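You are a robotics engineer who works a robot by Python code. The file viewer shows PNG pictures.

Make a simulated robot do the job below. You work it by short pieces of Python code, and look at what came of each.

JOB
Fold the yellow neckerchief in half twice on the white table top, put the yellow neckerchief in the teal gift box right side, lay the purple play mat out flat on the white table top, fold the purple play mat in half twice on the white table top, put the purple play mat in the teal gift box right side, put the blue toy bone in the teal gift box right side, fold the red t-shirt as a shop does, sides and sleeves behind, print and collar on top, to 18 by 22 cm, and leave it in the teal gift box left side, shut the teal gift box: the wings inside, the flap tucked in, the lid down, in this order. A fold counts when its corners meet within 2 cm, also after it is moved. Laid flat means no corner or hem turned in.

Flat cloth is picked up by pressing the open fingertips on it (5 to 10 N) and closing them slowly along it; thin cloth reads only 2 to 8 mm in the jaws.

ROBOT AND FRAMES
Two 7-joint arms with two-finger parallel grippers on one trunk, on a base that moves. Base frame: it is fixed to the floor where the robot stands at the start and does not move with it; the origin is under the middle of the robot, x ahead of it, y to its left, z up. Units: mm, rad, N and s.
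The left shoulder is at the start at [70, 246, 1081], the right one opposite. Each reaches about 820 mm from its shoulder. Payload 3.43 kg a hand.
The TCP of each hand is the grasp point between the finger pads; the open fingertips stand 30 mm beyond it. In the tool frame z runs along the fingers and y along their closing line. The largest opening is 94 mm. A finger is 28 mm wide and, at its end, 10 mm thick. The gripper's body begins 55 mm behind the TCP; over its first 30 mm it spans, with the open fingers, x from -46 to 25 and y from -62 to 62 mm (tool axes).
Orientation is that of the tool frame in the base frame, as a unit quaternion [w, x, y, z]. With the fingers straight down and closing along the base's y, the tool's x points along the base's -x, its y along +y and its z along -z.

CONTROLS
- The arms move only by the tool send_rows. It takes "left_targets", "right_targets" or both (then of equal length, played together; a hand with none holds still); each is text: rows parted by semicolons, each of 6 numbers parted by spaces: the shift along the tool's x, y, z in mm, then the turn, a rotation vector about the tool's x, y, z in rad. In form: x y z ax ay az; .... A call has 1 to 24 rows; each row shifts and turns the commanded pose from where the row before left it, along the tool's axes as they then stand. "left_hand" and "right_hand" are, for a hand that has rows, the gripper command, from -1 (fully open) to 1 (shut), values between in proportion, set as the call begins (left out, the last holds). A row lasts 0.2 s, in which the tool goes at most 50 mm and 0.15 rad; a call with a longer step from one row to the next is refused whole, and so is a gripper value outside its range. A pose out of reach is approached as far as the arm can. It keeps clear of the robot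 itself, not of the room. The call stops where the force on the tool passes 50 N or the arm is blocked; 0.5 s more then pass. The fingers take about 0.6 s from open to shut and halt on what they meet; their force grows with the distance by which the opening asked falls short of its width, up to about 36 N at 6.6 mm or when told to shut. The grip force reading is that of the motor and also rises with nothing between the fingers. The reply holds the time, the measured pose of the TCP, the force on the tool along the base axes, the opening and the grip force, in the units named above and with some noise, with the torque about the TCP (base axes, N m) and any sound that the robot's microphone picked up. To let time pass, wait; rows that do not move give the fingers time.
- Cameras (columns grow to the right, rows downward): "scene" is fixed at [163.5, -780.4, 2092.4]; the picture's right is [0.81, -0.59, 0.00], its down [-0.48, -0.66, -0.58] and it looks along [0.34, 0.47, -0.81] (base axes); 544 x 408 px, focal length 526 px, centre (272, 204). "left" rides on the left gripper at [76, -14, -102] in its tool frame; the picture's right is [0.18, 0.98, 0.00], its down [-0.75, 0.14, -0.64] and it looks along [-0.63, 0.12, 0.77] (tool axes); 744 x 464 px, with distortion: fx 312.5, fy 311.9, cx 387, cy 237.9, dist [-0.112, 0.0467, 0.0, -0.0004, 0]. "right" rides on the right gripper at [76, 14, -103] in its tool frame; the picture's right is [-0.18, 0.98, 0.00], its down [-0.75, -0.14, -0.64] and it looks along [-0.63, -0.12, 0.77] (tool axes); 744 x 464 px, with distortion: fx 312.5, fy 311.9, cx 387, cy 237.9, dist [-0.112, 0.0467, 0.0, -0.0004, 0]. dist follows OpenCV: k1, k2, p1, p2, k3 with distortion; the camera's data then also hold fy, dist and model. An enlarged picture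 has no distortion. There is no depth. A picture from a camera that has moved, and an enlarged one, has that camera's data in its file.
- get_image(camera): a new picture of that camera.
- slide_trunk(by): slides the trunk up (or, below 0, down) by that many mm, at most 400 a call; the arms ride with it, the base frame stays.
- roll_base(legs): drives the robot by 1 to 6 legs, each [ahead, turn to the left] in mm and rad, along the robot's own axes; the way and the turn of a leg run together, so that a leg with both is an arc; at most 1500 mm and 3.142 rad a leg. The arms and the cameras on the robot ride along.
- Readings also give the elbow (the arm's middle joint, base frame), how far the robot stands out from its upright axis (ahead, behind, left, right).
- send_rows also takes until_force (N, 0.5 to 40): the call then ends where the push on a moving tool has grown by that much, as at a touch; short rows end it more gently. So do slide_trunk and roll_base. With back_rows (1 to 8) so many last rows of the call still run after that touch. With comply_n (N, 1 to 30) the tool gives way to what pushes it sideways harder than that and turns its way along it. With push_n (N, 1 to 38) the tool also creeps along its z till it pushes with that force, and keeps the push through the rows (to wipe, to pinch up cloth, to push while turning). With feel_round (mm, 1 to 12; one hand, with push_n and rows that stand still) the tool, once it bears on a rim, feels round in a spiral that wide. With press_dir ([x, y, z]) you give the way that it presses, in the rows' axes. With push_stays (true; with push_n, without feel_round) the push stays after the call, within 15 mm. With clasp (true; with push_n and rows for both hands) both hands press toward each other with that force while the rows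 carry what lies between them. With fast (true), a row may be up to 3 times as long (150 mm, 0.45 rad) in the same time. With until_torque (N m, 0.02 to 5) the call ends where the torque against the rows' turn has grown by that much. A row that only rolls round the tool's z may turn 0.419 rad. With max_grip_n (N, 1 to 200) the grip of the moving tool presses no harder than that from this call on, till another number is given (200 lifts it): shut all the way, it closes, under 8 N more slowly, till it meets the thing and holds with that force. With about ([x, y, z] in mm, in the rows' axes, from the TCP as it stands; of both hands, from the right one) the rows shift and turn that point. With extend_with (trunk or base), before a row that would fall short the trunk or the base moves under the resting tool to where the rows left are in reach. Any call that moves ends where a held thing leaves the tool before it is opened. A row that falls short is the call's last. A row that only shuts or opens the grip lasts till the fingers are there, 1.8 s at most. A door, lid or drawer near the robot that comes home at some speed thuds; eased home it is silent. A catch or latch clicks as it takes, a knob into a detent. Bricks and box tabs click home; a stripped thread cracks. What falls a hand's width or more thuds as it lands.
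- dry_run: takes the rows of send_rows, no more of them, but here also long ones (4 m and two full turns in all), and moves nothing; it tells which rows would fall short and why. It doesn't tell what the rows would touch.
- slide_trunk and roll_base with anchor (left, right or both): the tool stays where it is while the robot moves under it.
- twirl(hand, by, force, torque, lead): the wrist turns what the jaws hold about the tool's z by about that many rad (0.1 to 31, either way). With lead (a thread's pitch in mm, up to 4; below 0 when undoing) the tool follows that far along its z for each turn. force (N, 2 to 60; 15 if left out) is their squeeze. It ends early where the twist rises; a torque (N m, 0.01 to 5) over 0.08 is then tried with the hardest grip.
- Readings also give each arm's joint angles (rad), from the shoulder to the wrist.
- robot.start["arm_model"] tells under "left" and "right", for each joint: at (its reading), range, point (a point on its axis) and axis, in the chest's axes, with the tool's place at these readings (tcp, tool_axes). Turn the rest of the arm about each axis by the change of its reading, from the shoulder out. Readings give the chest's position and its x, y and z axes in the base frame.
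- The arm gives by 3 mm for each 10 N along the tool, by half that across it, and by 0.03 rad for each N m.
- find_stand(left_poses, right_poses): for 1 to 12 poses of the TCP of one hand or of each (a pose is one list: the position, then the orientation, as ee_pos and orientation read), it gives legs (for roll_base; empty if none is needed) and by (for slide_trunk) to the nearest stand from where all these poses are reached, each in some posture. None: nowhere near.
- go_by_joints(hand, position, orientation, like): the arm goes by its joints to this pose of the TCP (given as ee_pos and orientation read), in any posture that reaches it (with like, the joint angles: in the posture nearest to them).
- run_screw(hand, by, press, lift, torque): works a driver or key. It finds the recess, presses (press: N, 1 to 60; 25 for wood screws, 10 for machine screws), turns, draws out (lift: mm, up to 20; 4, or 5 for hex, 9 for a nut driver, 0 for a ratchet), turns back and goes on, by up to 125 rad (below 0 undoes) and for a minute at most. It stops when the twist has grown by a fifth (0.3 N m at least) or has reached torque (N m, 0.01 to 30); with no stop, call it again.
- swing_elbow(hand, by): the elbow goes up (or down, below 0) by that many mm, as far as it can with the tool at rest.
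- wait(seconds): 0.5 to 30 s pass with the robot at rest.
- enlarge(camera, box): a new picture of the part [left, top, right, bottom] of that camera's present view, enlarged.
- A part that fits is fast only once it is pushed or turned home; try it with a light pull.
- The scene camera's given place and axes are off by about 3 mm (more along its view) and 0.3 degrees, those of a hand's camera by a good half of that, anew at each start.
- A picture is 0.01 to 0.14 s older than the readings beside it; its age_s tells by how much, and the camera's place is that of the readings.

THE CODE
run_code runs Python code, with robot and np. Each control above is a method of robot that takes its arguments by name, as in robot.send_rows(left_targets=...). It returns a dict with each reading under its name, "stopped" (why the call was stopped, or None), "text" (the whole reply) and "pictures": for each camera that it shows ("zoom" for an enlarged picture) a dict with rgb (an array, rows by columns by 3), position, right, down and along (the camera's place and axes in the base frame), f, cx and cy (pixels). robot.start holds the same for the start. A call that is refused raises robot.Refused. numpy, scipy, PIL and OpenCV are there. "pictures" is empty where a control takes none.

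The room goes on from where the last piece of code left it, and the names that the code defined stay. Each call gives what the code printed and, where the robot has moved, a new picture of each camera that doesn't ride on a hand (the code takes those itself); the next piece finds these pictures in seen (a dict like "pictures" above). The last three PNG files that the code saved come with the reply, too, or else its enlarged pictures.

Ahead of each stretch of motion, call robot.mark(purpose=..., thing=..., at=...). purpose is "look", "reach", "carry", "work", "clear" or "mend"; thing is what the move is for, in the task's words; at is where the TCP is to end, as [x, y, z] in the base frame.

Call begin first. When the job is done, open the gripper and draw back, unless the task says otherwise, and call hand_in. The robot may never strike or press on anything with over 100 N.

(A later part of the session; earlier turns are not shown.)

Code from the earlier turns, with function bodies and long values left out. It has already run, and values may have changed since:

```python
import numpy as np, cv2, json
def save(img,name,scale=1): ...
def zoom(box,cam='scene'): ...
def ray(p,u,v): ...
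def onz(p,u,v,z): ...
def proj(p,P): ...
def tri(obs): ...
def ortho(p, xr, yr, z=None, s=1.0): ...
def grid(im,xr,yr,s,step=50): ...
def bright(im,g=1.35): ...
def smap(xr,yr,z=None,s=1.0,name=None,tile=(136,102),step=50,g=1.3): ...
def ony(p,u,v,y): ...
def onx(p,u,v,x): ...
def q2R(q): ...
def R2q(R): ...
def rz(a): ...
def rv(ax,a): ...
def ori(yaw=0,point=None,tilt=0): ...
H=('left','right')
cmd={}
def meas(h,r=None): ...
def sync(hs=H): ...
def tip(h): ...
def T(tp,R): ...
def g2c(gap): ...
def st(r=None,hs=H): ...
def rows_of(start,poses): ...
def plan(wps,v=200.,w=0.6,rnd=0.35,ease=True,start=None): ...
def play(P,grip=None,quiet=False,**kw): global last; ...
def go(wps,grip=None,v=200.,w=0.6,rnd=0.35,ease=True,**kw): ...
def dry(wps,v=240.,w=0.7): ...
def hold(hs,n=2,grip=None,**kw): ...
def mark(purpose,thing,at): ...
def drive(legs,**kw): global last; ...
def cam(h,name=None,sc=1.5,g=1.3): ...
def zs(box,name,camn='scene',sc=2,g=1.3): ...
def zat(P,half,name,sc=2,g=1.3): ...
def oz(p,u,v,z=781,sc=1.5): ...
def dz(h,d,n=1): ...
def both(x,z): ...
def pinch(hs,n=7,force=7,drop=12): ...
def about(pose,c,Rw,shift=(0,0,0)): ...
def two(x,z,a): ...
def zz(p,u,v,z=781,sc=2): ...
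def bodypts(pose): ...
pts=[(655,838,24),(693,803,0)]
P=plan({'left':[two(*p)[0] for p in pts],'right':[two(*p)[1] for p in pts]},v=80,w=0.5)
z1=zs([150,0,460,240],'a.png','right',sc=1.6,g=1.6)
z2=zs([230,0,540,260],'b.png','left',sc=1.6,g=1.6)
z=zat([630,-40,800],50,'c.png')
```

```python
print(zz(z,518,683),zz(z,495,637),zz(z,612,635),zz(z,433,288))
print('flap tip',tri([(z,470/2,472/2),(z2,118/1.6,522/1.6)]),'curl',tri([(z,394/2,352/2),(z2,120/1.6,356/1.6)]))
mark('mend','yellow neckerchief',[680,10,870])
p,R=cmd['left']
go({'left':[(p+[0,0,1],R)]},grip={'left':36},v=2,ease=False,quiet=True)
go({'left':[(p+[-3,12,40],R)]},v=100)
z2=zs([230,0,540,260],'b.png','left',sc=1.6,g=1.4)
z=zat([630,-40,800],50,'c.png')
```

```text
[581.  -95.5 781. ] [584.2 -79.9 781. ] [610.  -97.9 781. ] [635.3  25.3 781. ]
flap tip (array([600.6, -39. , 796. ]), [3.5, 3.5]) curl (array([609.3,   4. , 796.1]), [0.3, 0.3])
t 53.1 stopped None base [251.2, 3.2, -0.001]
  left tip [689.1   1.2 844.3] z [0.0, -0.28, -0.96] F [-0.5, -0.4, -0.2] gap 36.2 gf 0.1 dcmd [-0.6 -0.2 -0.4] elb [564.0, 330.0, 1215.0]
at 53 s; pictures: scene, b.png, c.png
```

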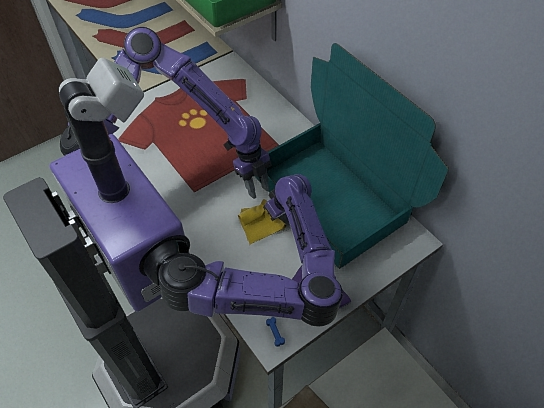

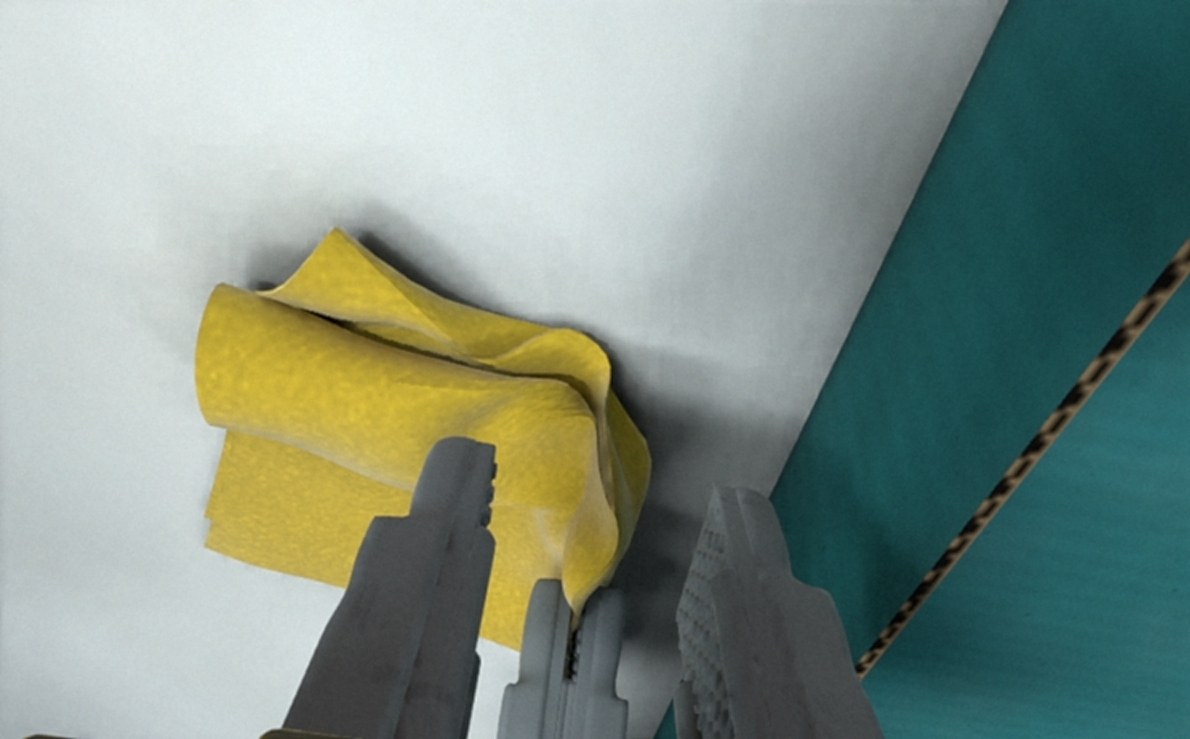

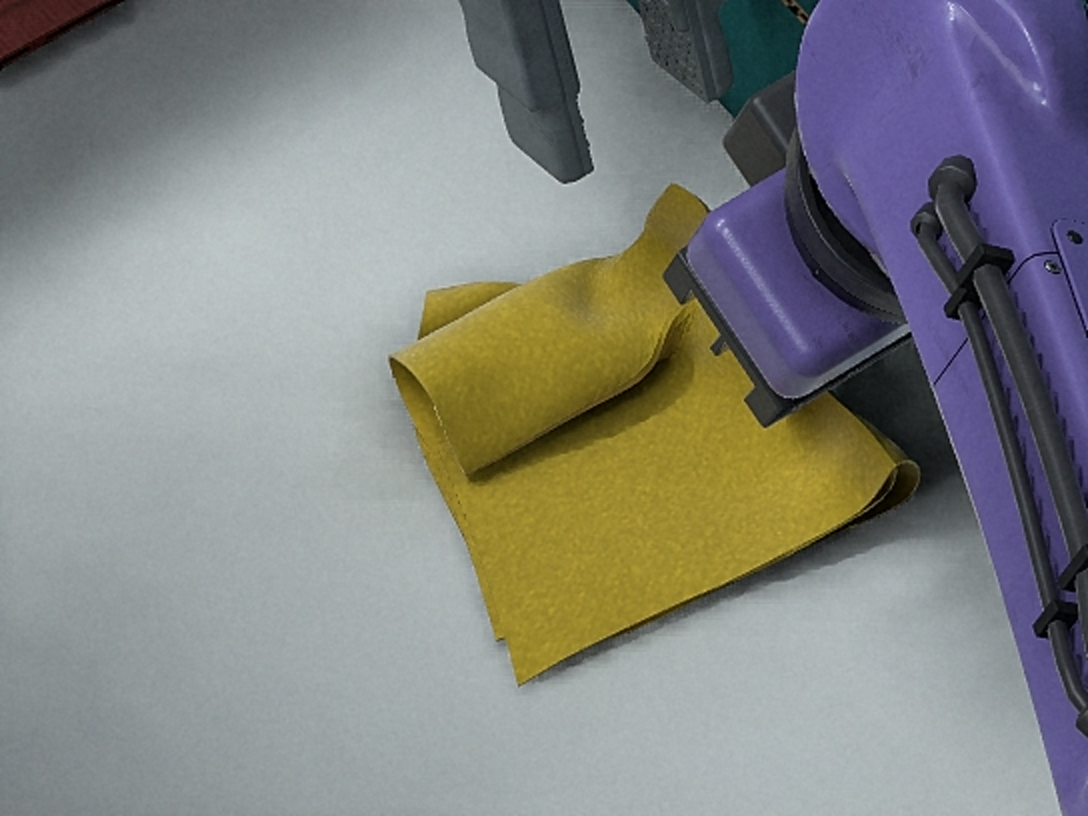

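```python
z1=zs([330,0,700,280],'a.png','right',sc=1.6,g=1.4)
print('flap tip',tri([(z,469/2,478/2),(z2,208/1.6,423/1.6)]),'curl',tri([(z,389/2,357/2),(z2,222/1.6,284/1.6)]),'low tube',tri([(z,427/2,292/2),(z2,336/1.6,228/1.6)]))
RS=ori(0,(1,0),25)
wp={'left':[T([625,-20,860],ori(-40,(1,-0.6),22)),T([610,-62,830],RS),T([610,-62,794],RS)]}
dry(wp)
```

```text
flap tip (array([600.3, -38.2, 792.1]), [3.9, 3.9]) curl (array([608. ,   4. , 794.9]), [0.6, 0.6]) low tube (array([630.4,  18.3, 791.1]), [0.9, 0.9])
every row is in reach
at 53 s; pictures: scene, a.png
```

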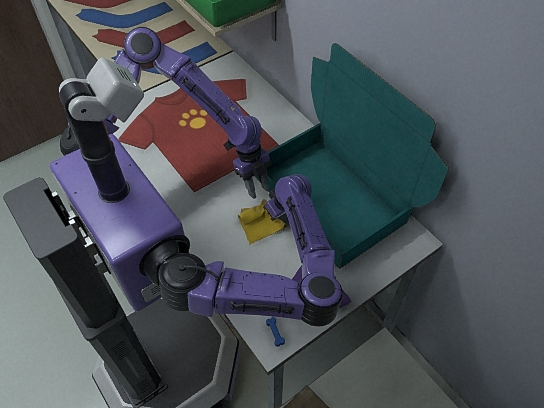

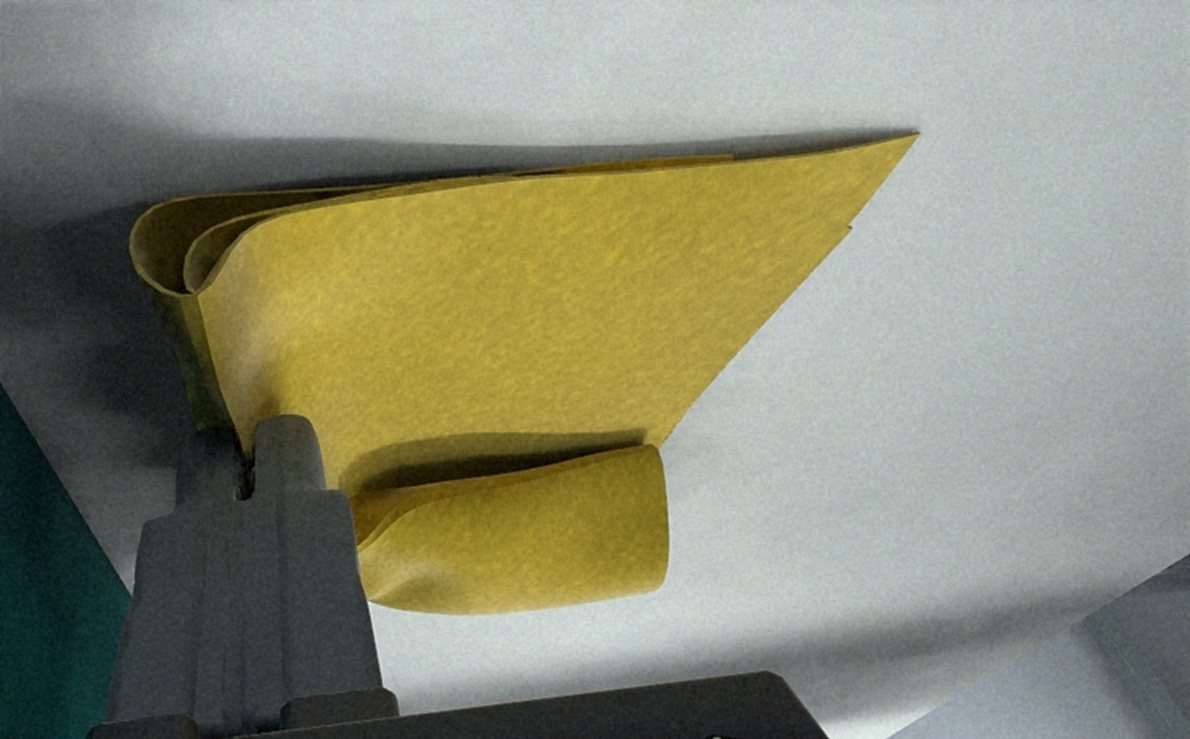

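```python
print('flap tip',tri([(z,469/2,478/2),(z1,655/1.6,446/1.6)]))
mark('mend','yellow neckerchief',[605,35,840])
wp={'left':[T([630,-15,862],ori(-45,(1,-0.6),22)),T([616,-60,835],RS),T([617,-60,791],RS)]}
go(wp,grip={'left':0},v=120,w=0.7)
z=zat([630,-40,800],50,'b.png')
go({'left':[T([617,-30,792],RS),T([619,-5,803],RS),T([622,35,812],RS)]},v=50)
z=zat([630,-40,800],50,'c.png')
z1=zs([330,0,700,280],'a.png','right',sc=1.6,g=1.4)
```

```text
flap tip (array([605.5, -36.8, 785.7]), [0.5, 0.5])
t 57.3 stopped None base [251.2, 3.2, -0.001]
  left tip [617.1 -59.9 791.1] z [0.42, -0.0, -0.91] F [-1.0, -0.4, 2.1] gap 0.0 gf 18.7 dcmd [-0.1 -0.1 -0.1] elb [571.0, 186.0, 1215.1]
t 59.8 stopped None base [251.2, 3.2, -0.001]
  left tip [622.6  34.7 811.3] z [0.42, 0.0, -0.91] F [-1.3, -0.7, 0.9] gap 0.0 gf 18.1 dcmd [-0.6  0.4  0.7] elb [560.0, 275.0, 1243.0]
at 60 s; pictures: scene, b.png, c.png, a.png
```

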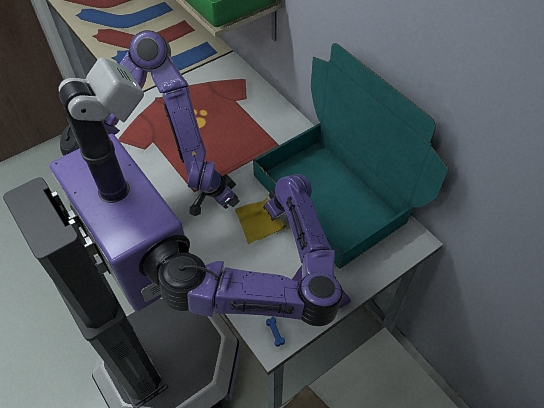

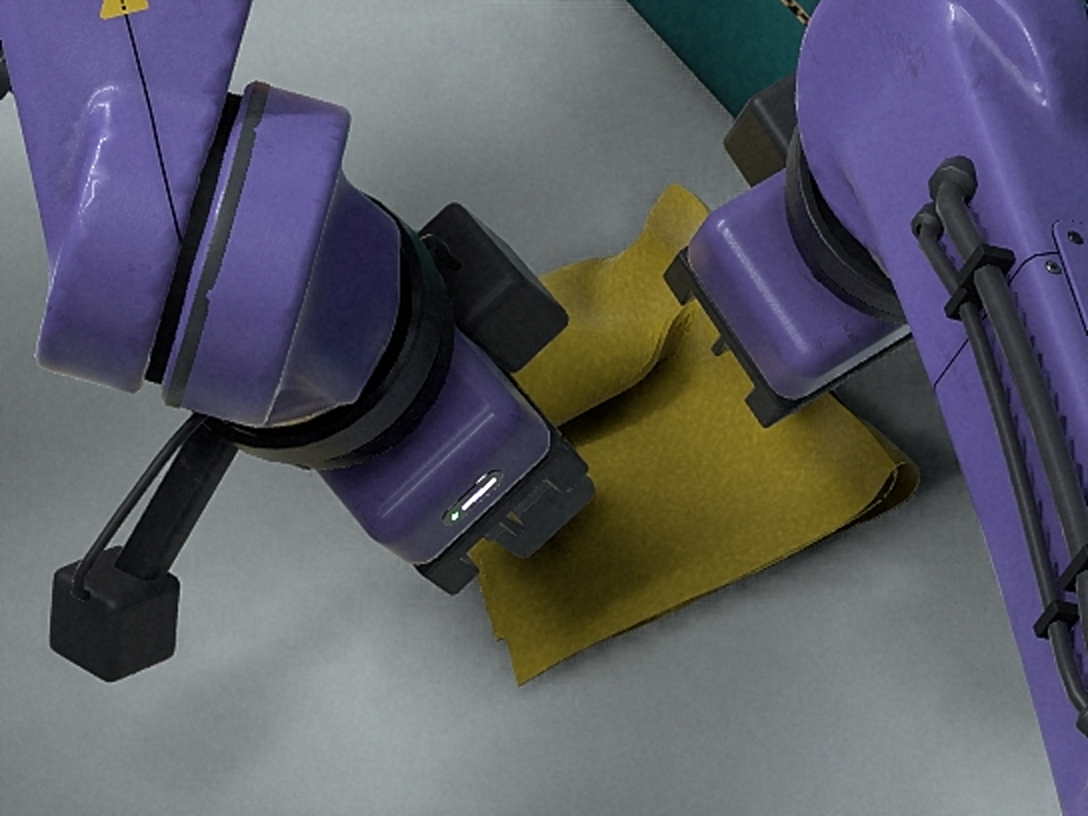

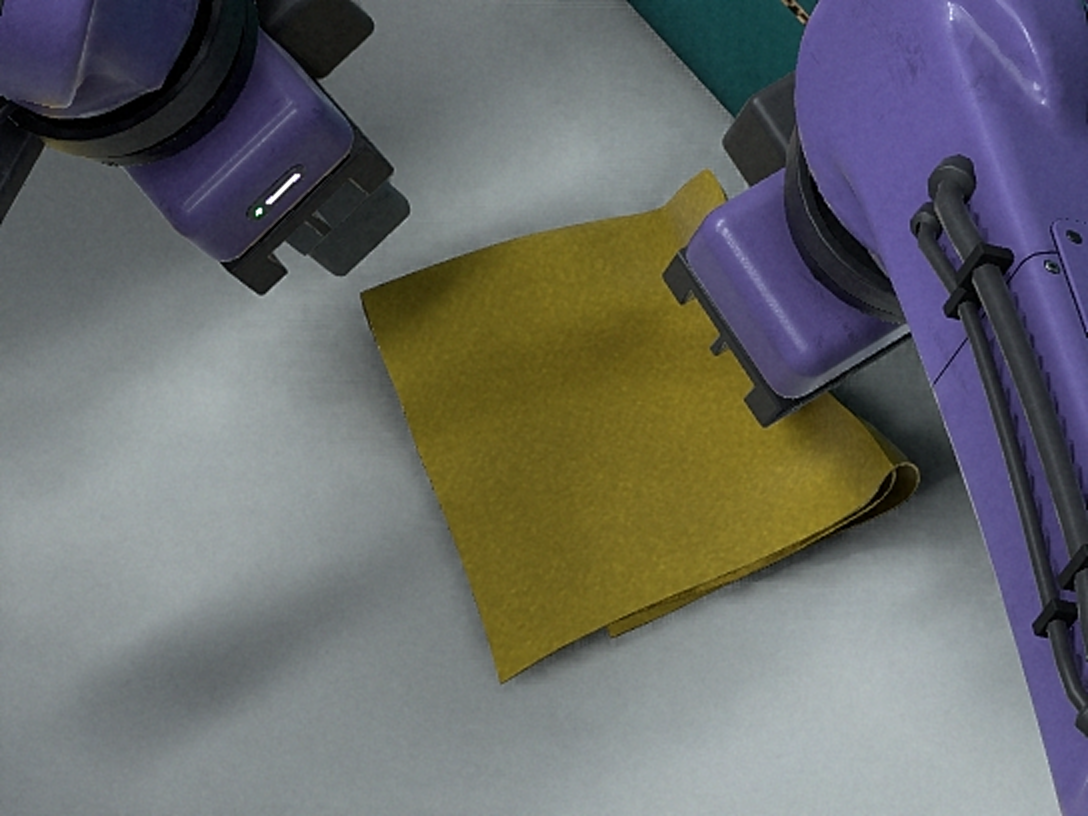

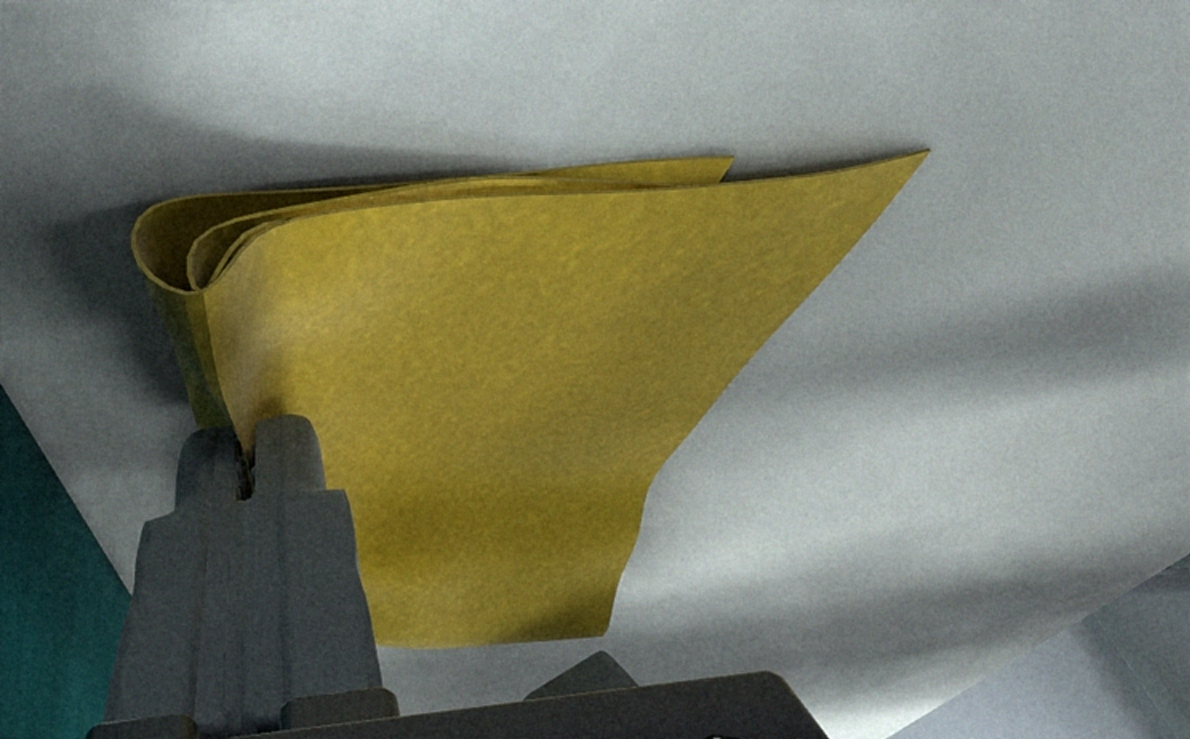

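```python
print(zz(z,501,683),zz(z,612,636),zz(z,361,293,786))
RP=ori(-90,(0,-1),33)
mark('mend','yellow neckerchief',[636,-30,815])
wp={'left':[T([625,10,835],ori(-45,(0.7,-0.7),28)),T([636,-48,815],RP),T([636,-50,800],RP)]}
dry(wp)
go(wp,v=120,w=0.7)
play({'left':dz('left',[0,0,-14],5)},until_force=3.5)
z=zat([630,-40,800],50,'c.png')
```

```text
[577.3 -92.8 781. ] [609.8 -98.2 781. ] [616.2  32.6 786. ]
every row is in reach
t 62.9 stopped None base [251.2, 3.2, -0.001]
  left tip [636.9 -50.  799.7] z [0.0, -0.54, -0.84] F [-1.5, -0.6, 0.0] gap 0.0 gf 18.0 dcmd [-0.9  0.   0.3] elb [580.0, 349.0, 1162.0]
t 64.6 stopped stopped in row 5 (left hand): the force on the tool changed by as much as was asked; the commanded pose now lies on the row's line, as far along as the tool got base [251.2, 3.2, -0.001]
  left tip [637.  -50.2 790.2] z [0.0, -0.54, -0.84] F [-1.3, -0.6, 1.2] gap 0.0 gf 18.2 dcmd [0. 0. 0.] elb [582.0, 345.0, 1159.0]
at 65 s; pictures: scene, c.png
```

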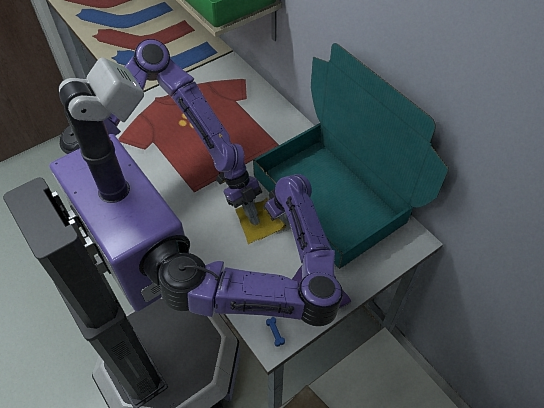

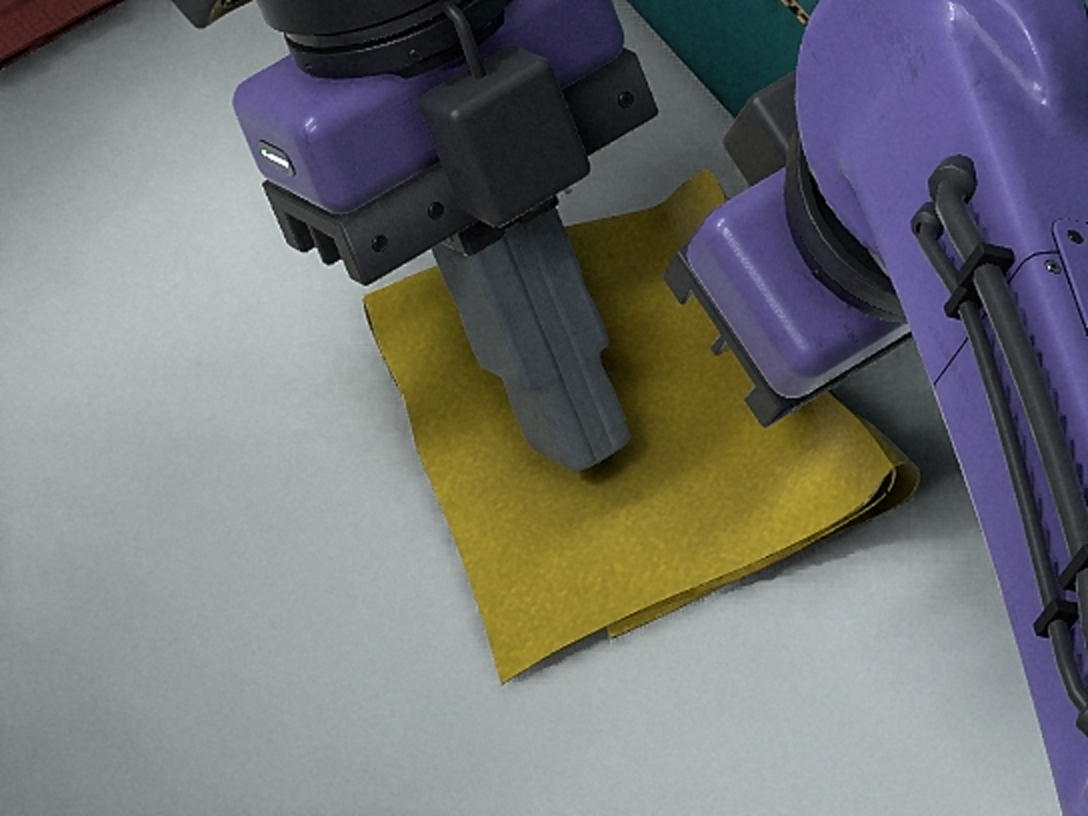

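```python
sync()
Lp,LR=cmd['left']; RB2=cmd['right']; c2=tip('right')
def rp(dx,z,a,dy=0): return about(RB2,c2,rv([0,1,0],a),[dx,dy,z-c2[2]])
wp={'left':[(Lp+[-4,0,-1],LR),(Lp+[-55,0,-1],LR),(Lp+[-100,0,-1],LR),(Lp+[-137,0,-1],LR)],
    'right':[rp(-4,803,0),rp(-56,803,8),rp(-102,800,32),rp(-139,797,50)]}
P=plan(wp,v=70,w=0.5)
B=np.vstack([bodypts(q) for q in P['right']]); print(B[B[:,0]>732][:,2].min() if (B[:,0]>732).any() else None,B[:,2].min())
dry(wp)
mark('mend','yellow neckerchief',[578,-78,815])
play(P)
z=zat([520,-40,800],50,'c.png')
z1=zs([300,0,700,280],'a.png','right',sc=1.6,g=1.4)
```

```text
869.4663546192348 793.7613077411004
every row is in reach
t 67.7 stopped None base [251.2, 3.2, -0.001]
  left tip [500.1 -50.2 789.9] z [0.0, -0.55, -0.84] F [0.0, -0.5, 3.0] gap 0.0 gf 17.9 dcmd [-0.1 -0.1 -0.7] elb [586.0, 341.0, 1152.0]
  right tip [555.7 -66.8 797.1] z [-0.71, 0.37, -0.59] F [2.3, -2.7, -0.8] gap 2.2 gf 36.0 dcmd [-0.6  0.1 -0.1] elb [546.0, -422.0, 1030.0]
at 68 s; pictures: scene, c.png, a.png
```

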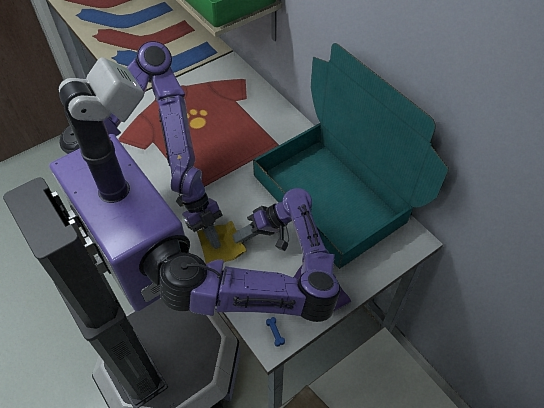

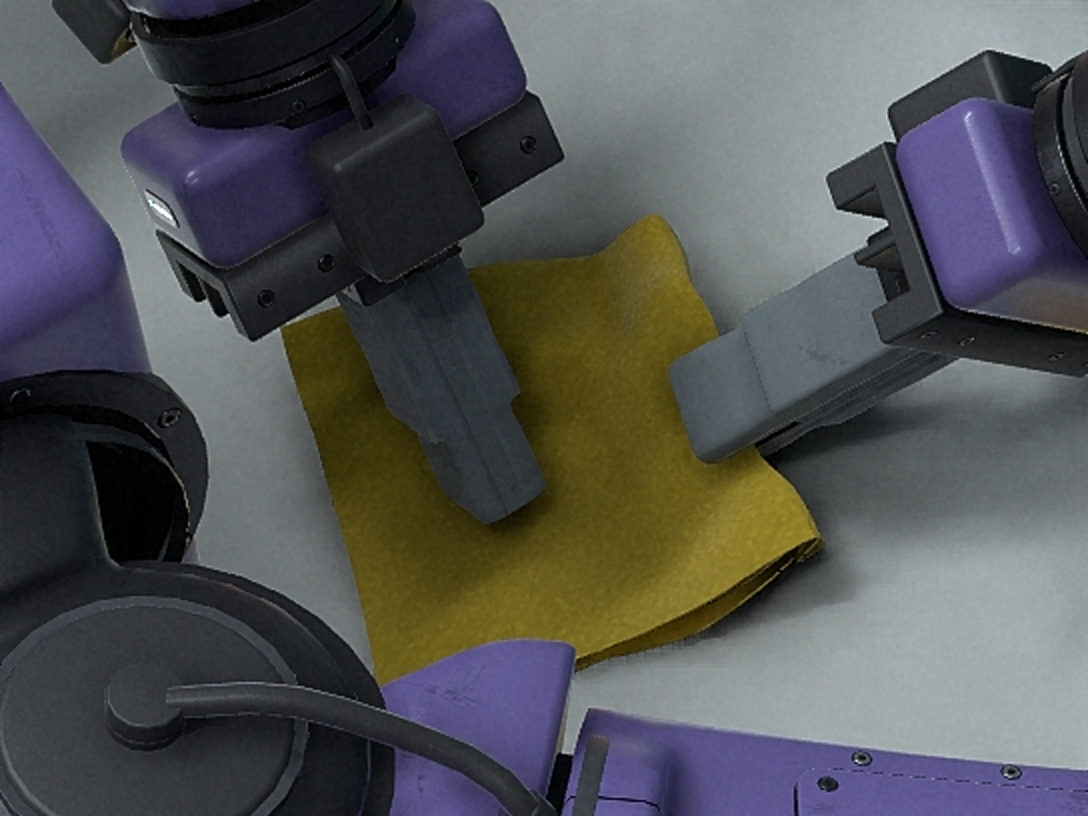

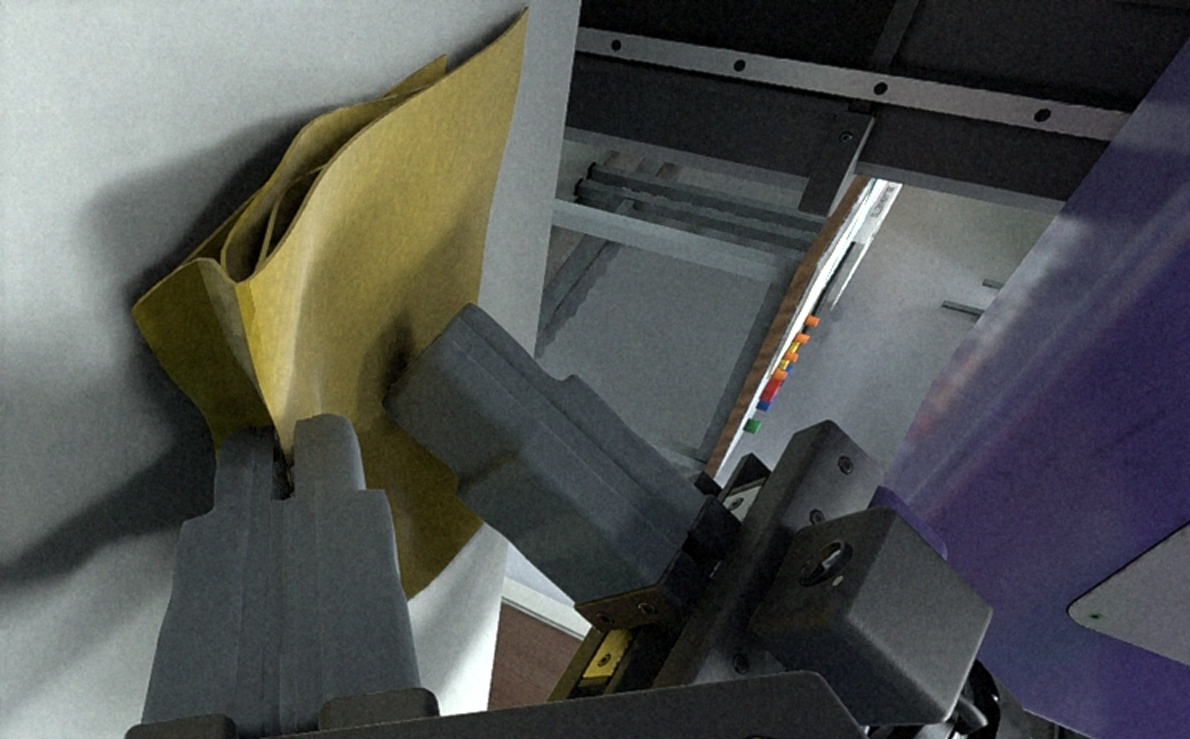

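```python
Lp,LR=cmd['left']
go({'left':[(Lp+[0,5,25],LR),T([540,90,850],ori(-80,(0,-1),25))]},v=150,quiet=True)
print(bodypts(rp(-92,796,50,-6)).max(0))
go({'right':[rp(-92,796,50,-6)]},v=50)
z=zat([540,-40,800],50,'c.png')
z1=zs([300,0,700,280],'a.png','right',sc=1.6,g=1.4)
pl=cam('left','l.png')
```

```text
[766.1 -61.7 943.9]
t 70.4 stopped None base [251.2, 3.2, -0.001]
  right tip [601.9 -72.8 796.1] z [-0.71, 0.37, -0.59] F [1.1, -2.3, -0.5] gap 2.2 gf 36.2 dcmd [ 0.1  0.1 -0.1] elb [560.0, -404.0, 1034.0]
at 70 s; pictures: scene, c.png, a.png, l.png
```

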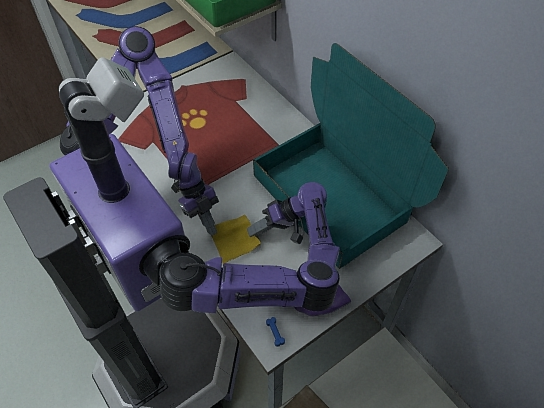

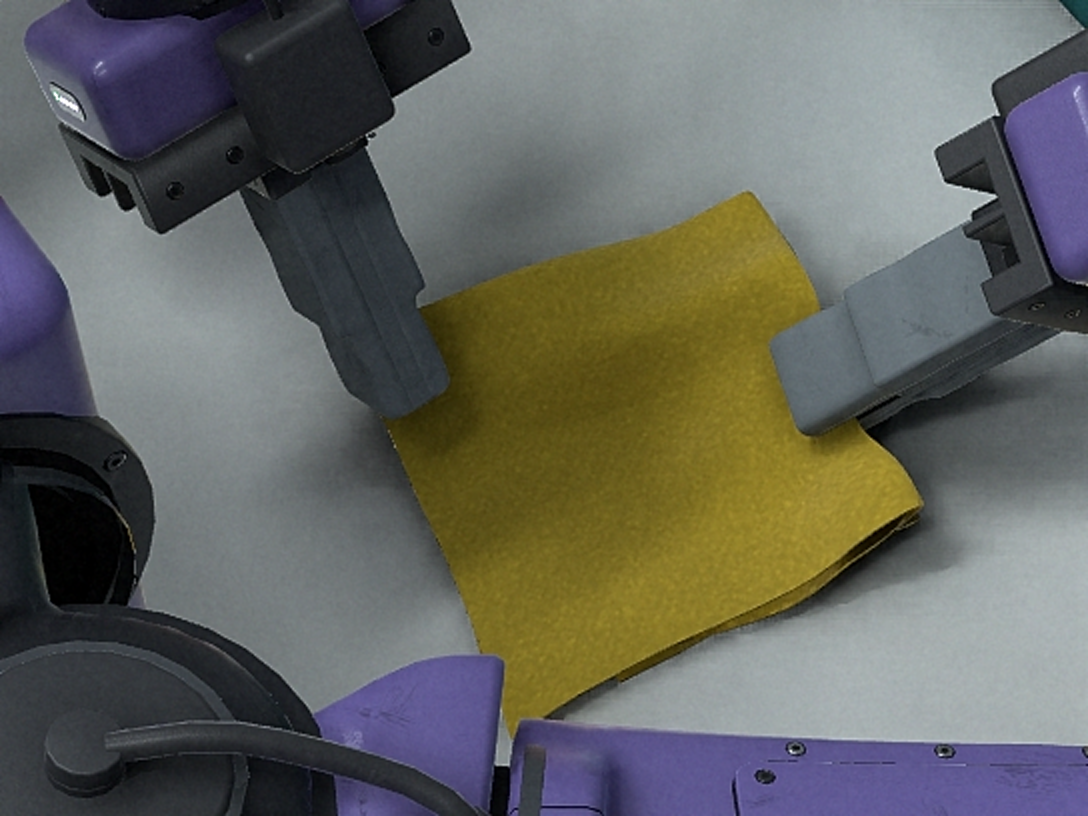

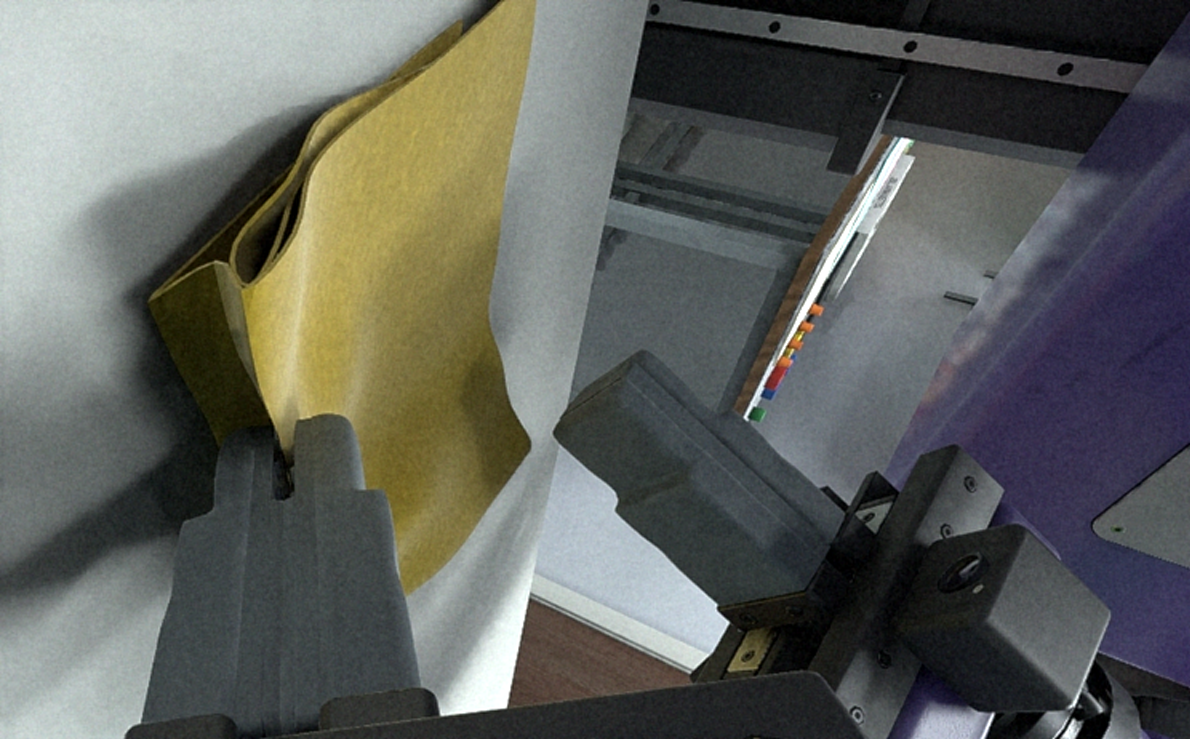

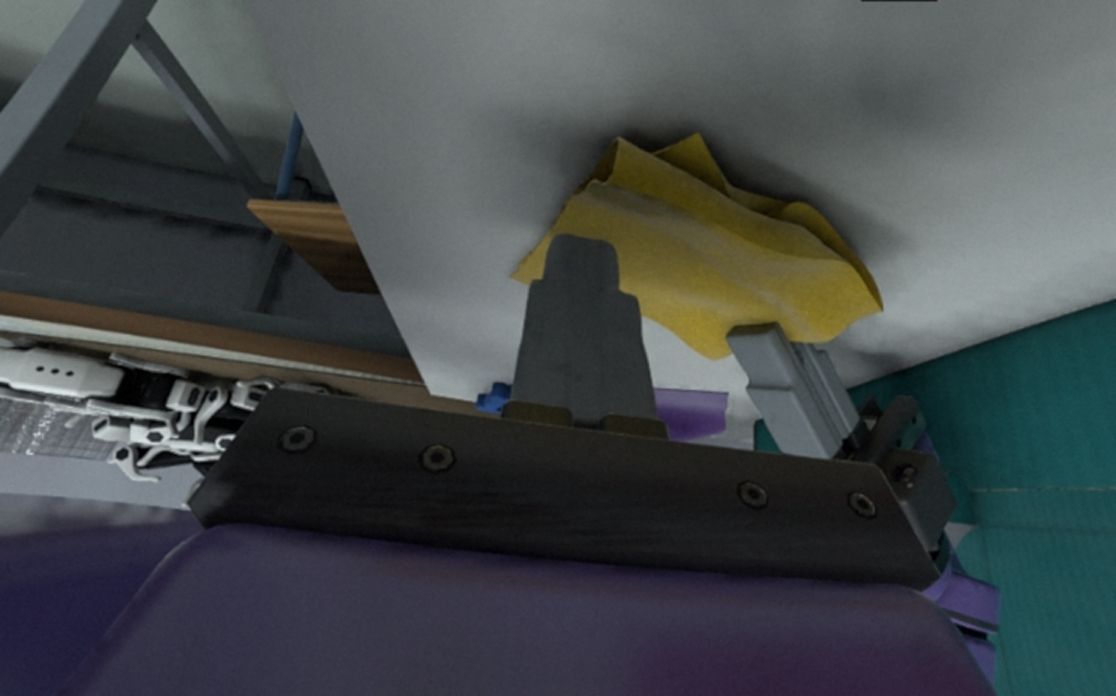

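```python
z2=zs([390,70,610,250],'b.png','left',sc=1.6,g=1.9)
z1=zs([330,0,560,200],'a.png','right',sc=1.6,g=1.7)
print('upper tube end',oz(pl,617,137,795),'lower',oz(pl,697,133,785), 'lowest corner',zz(z,620,683),'top corner',zz(z,510,738))
print('spine ends',tri([(pl,882/1.5,310/1.5),(z,750/2,192/2)]))
```

```text
upper tube end [508.3  15.5 795. ] lower [531.7  14.4 785. ] lowest corner [ 514.2 -108.7  781. ] top corner [ 481.9 -105.5  781. ]
spine ends (array([619.6, -17.1, 810.2]), [0.1, 0.1])
at 70 s; pictures: b.png, a.png
```

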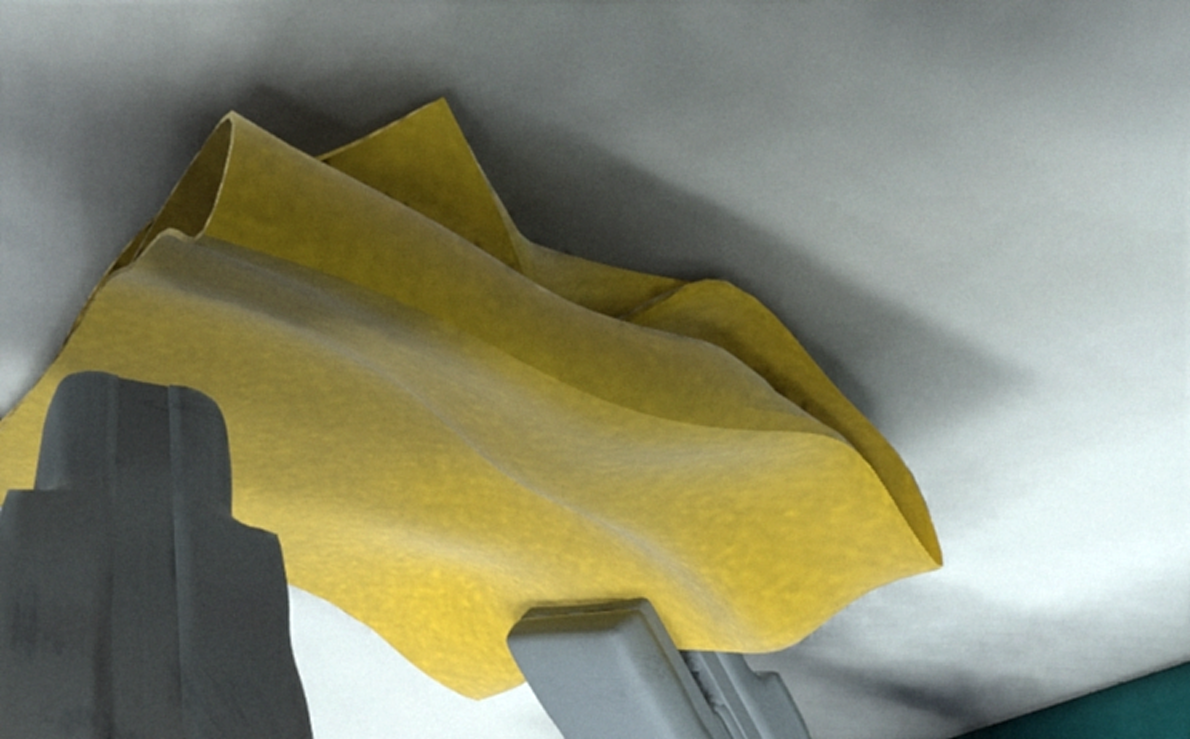

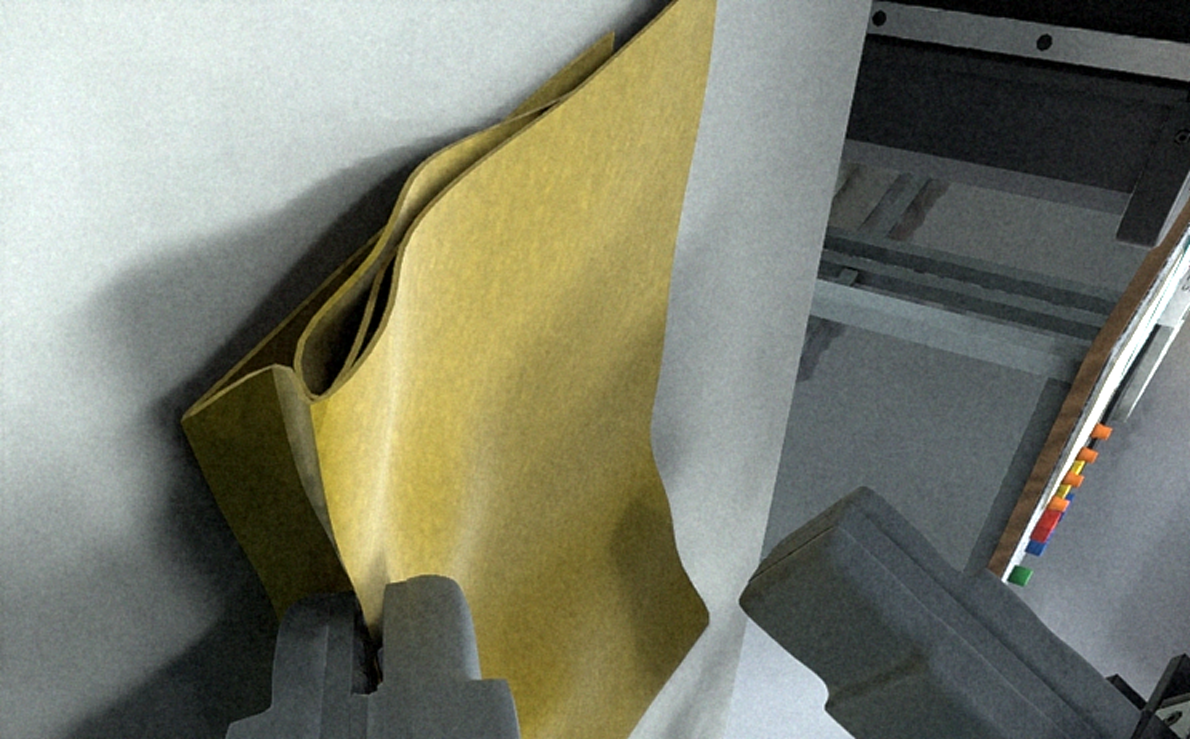

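```python
z3=zat([590,-120,795],24,'c.png',g=1.8)
for nm,(u,v) in dict(F0=(313,400),F2=(275,367),F1=(183,415),in3=(297,360),mid=(380,235),c4=(613,33),top=(400,250)).items():
    print(nm,[ony(z1,u/1.6,v/1.6,y) for y in (-130,-122,-114,-108)])
```

```text
F0 [array([ 609.3, -130. ,  806.7]), array([ 602.1, -122. ,  798.9]), array([ 595. , -114. ,  791.1]), array([ 589.6, -108. ,  785.2])]
F2 [array([ 607.2, -130. ,  800.5]), array([ 599.8, -122. ,  791.9]), array([ 592.3, -114. ,  783.3]), array([ 586.8, -108. ,  776.9])]
F1 [array([ 616. , -130. ,  796.4]), array([ 609.7, -122. ,  787.2]), array([ 603.4, -114. ,  778.1]), array([ 598.6, -108. ,  771.3])]
in3 [array([ 605.6, -130. ,  801.9]), array([ 597.9, -122. ,  793.5]), array([ 590.3, -114. ,  785.1]), array([ 584.6, -108. ,  778.7])]
mid [array([ 587.2, -130. ,  798.4]), array([ 577.3, -122. ,  789.5]), array([ 567.3, -114. ,  780.6]), array([ 559.9, -108. ,  774. ])]
c4 [array([ 548.8, -130. ,  802.3]), array([ 534. , -122. ,  793.9]), array([ 519.2, -114. ,  785.5]), array([ 508.1, -108. ,  779.2])]
top [array([ 588.5, -130. ,  801.7]), array([ 578.7, -122. ,  793.2]), array([ 568.9, -114. ,  784.8]), array([ 561.5, -108. ,  778.5])]
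at 70 s; pictures: c.png
```

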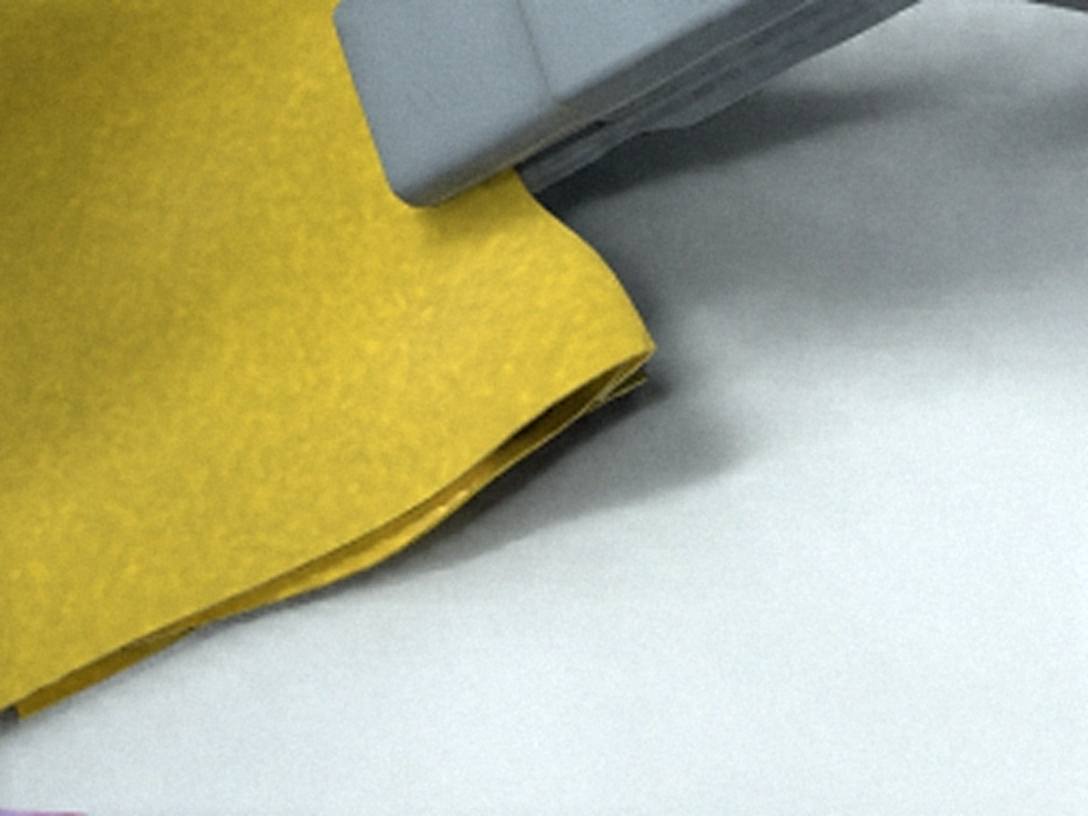

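```python
mark('mend','yellow neckerchief',[630,-84,842])
go({'right':[rp(-86,824,52,-7)]},v=50)
z1=zs([300,0,600,220],'a.png','right',sc=1.6,g=1.7)
z2=zs([390,70,630,270],'b.png','left',sc=1.6,g=1.9)
z=zat([540,-60,800],40,'c.png')
```

```text
t 71.6 stopped None base [251.2, 3.2, -0.001]
  right tip [608.6 -73.8 823.3] z [-0.73, 0.38, -0.57] F [1.3, -2.1, -1.0] gap 2.2 gf 35.6 dcmd [-0.5  0.2  0.5] elb [562.0, -403.0, 1043.0]
at 72 s; pictures: scene, a.png, b.png, c.png
```

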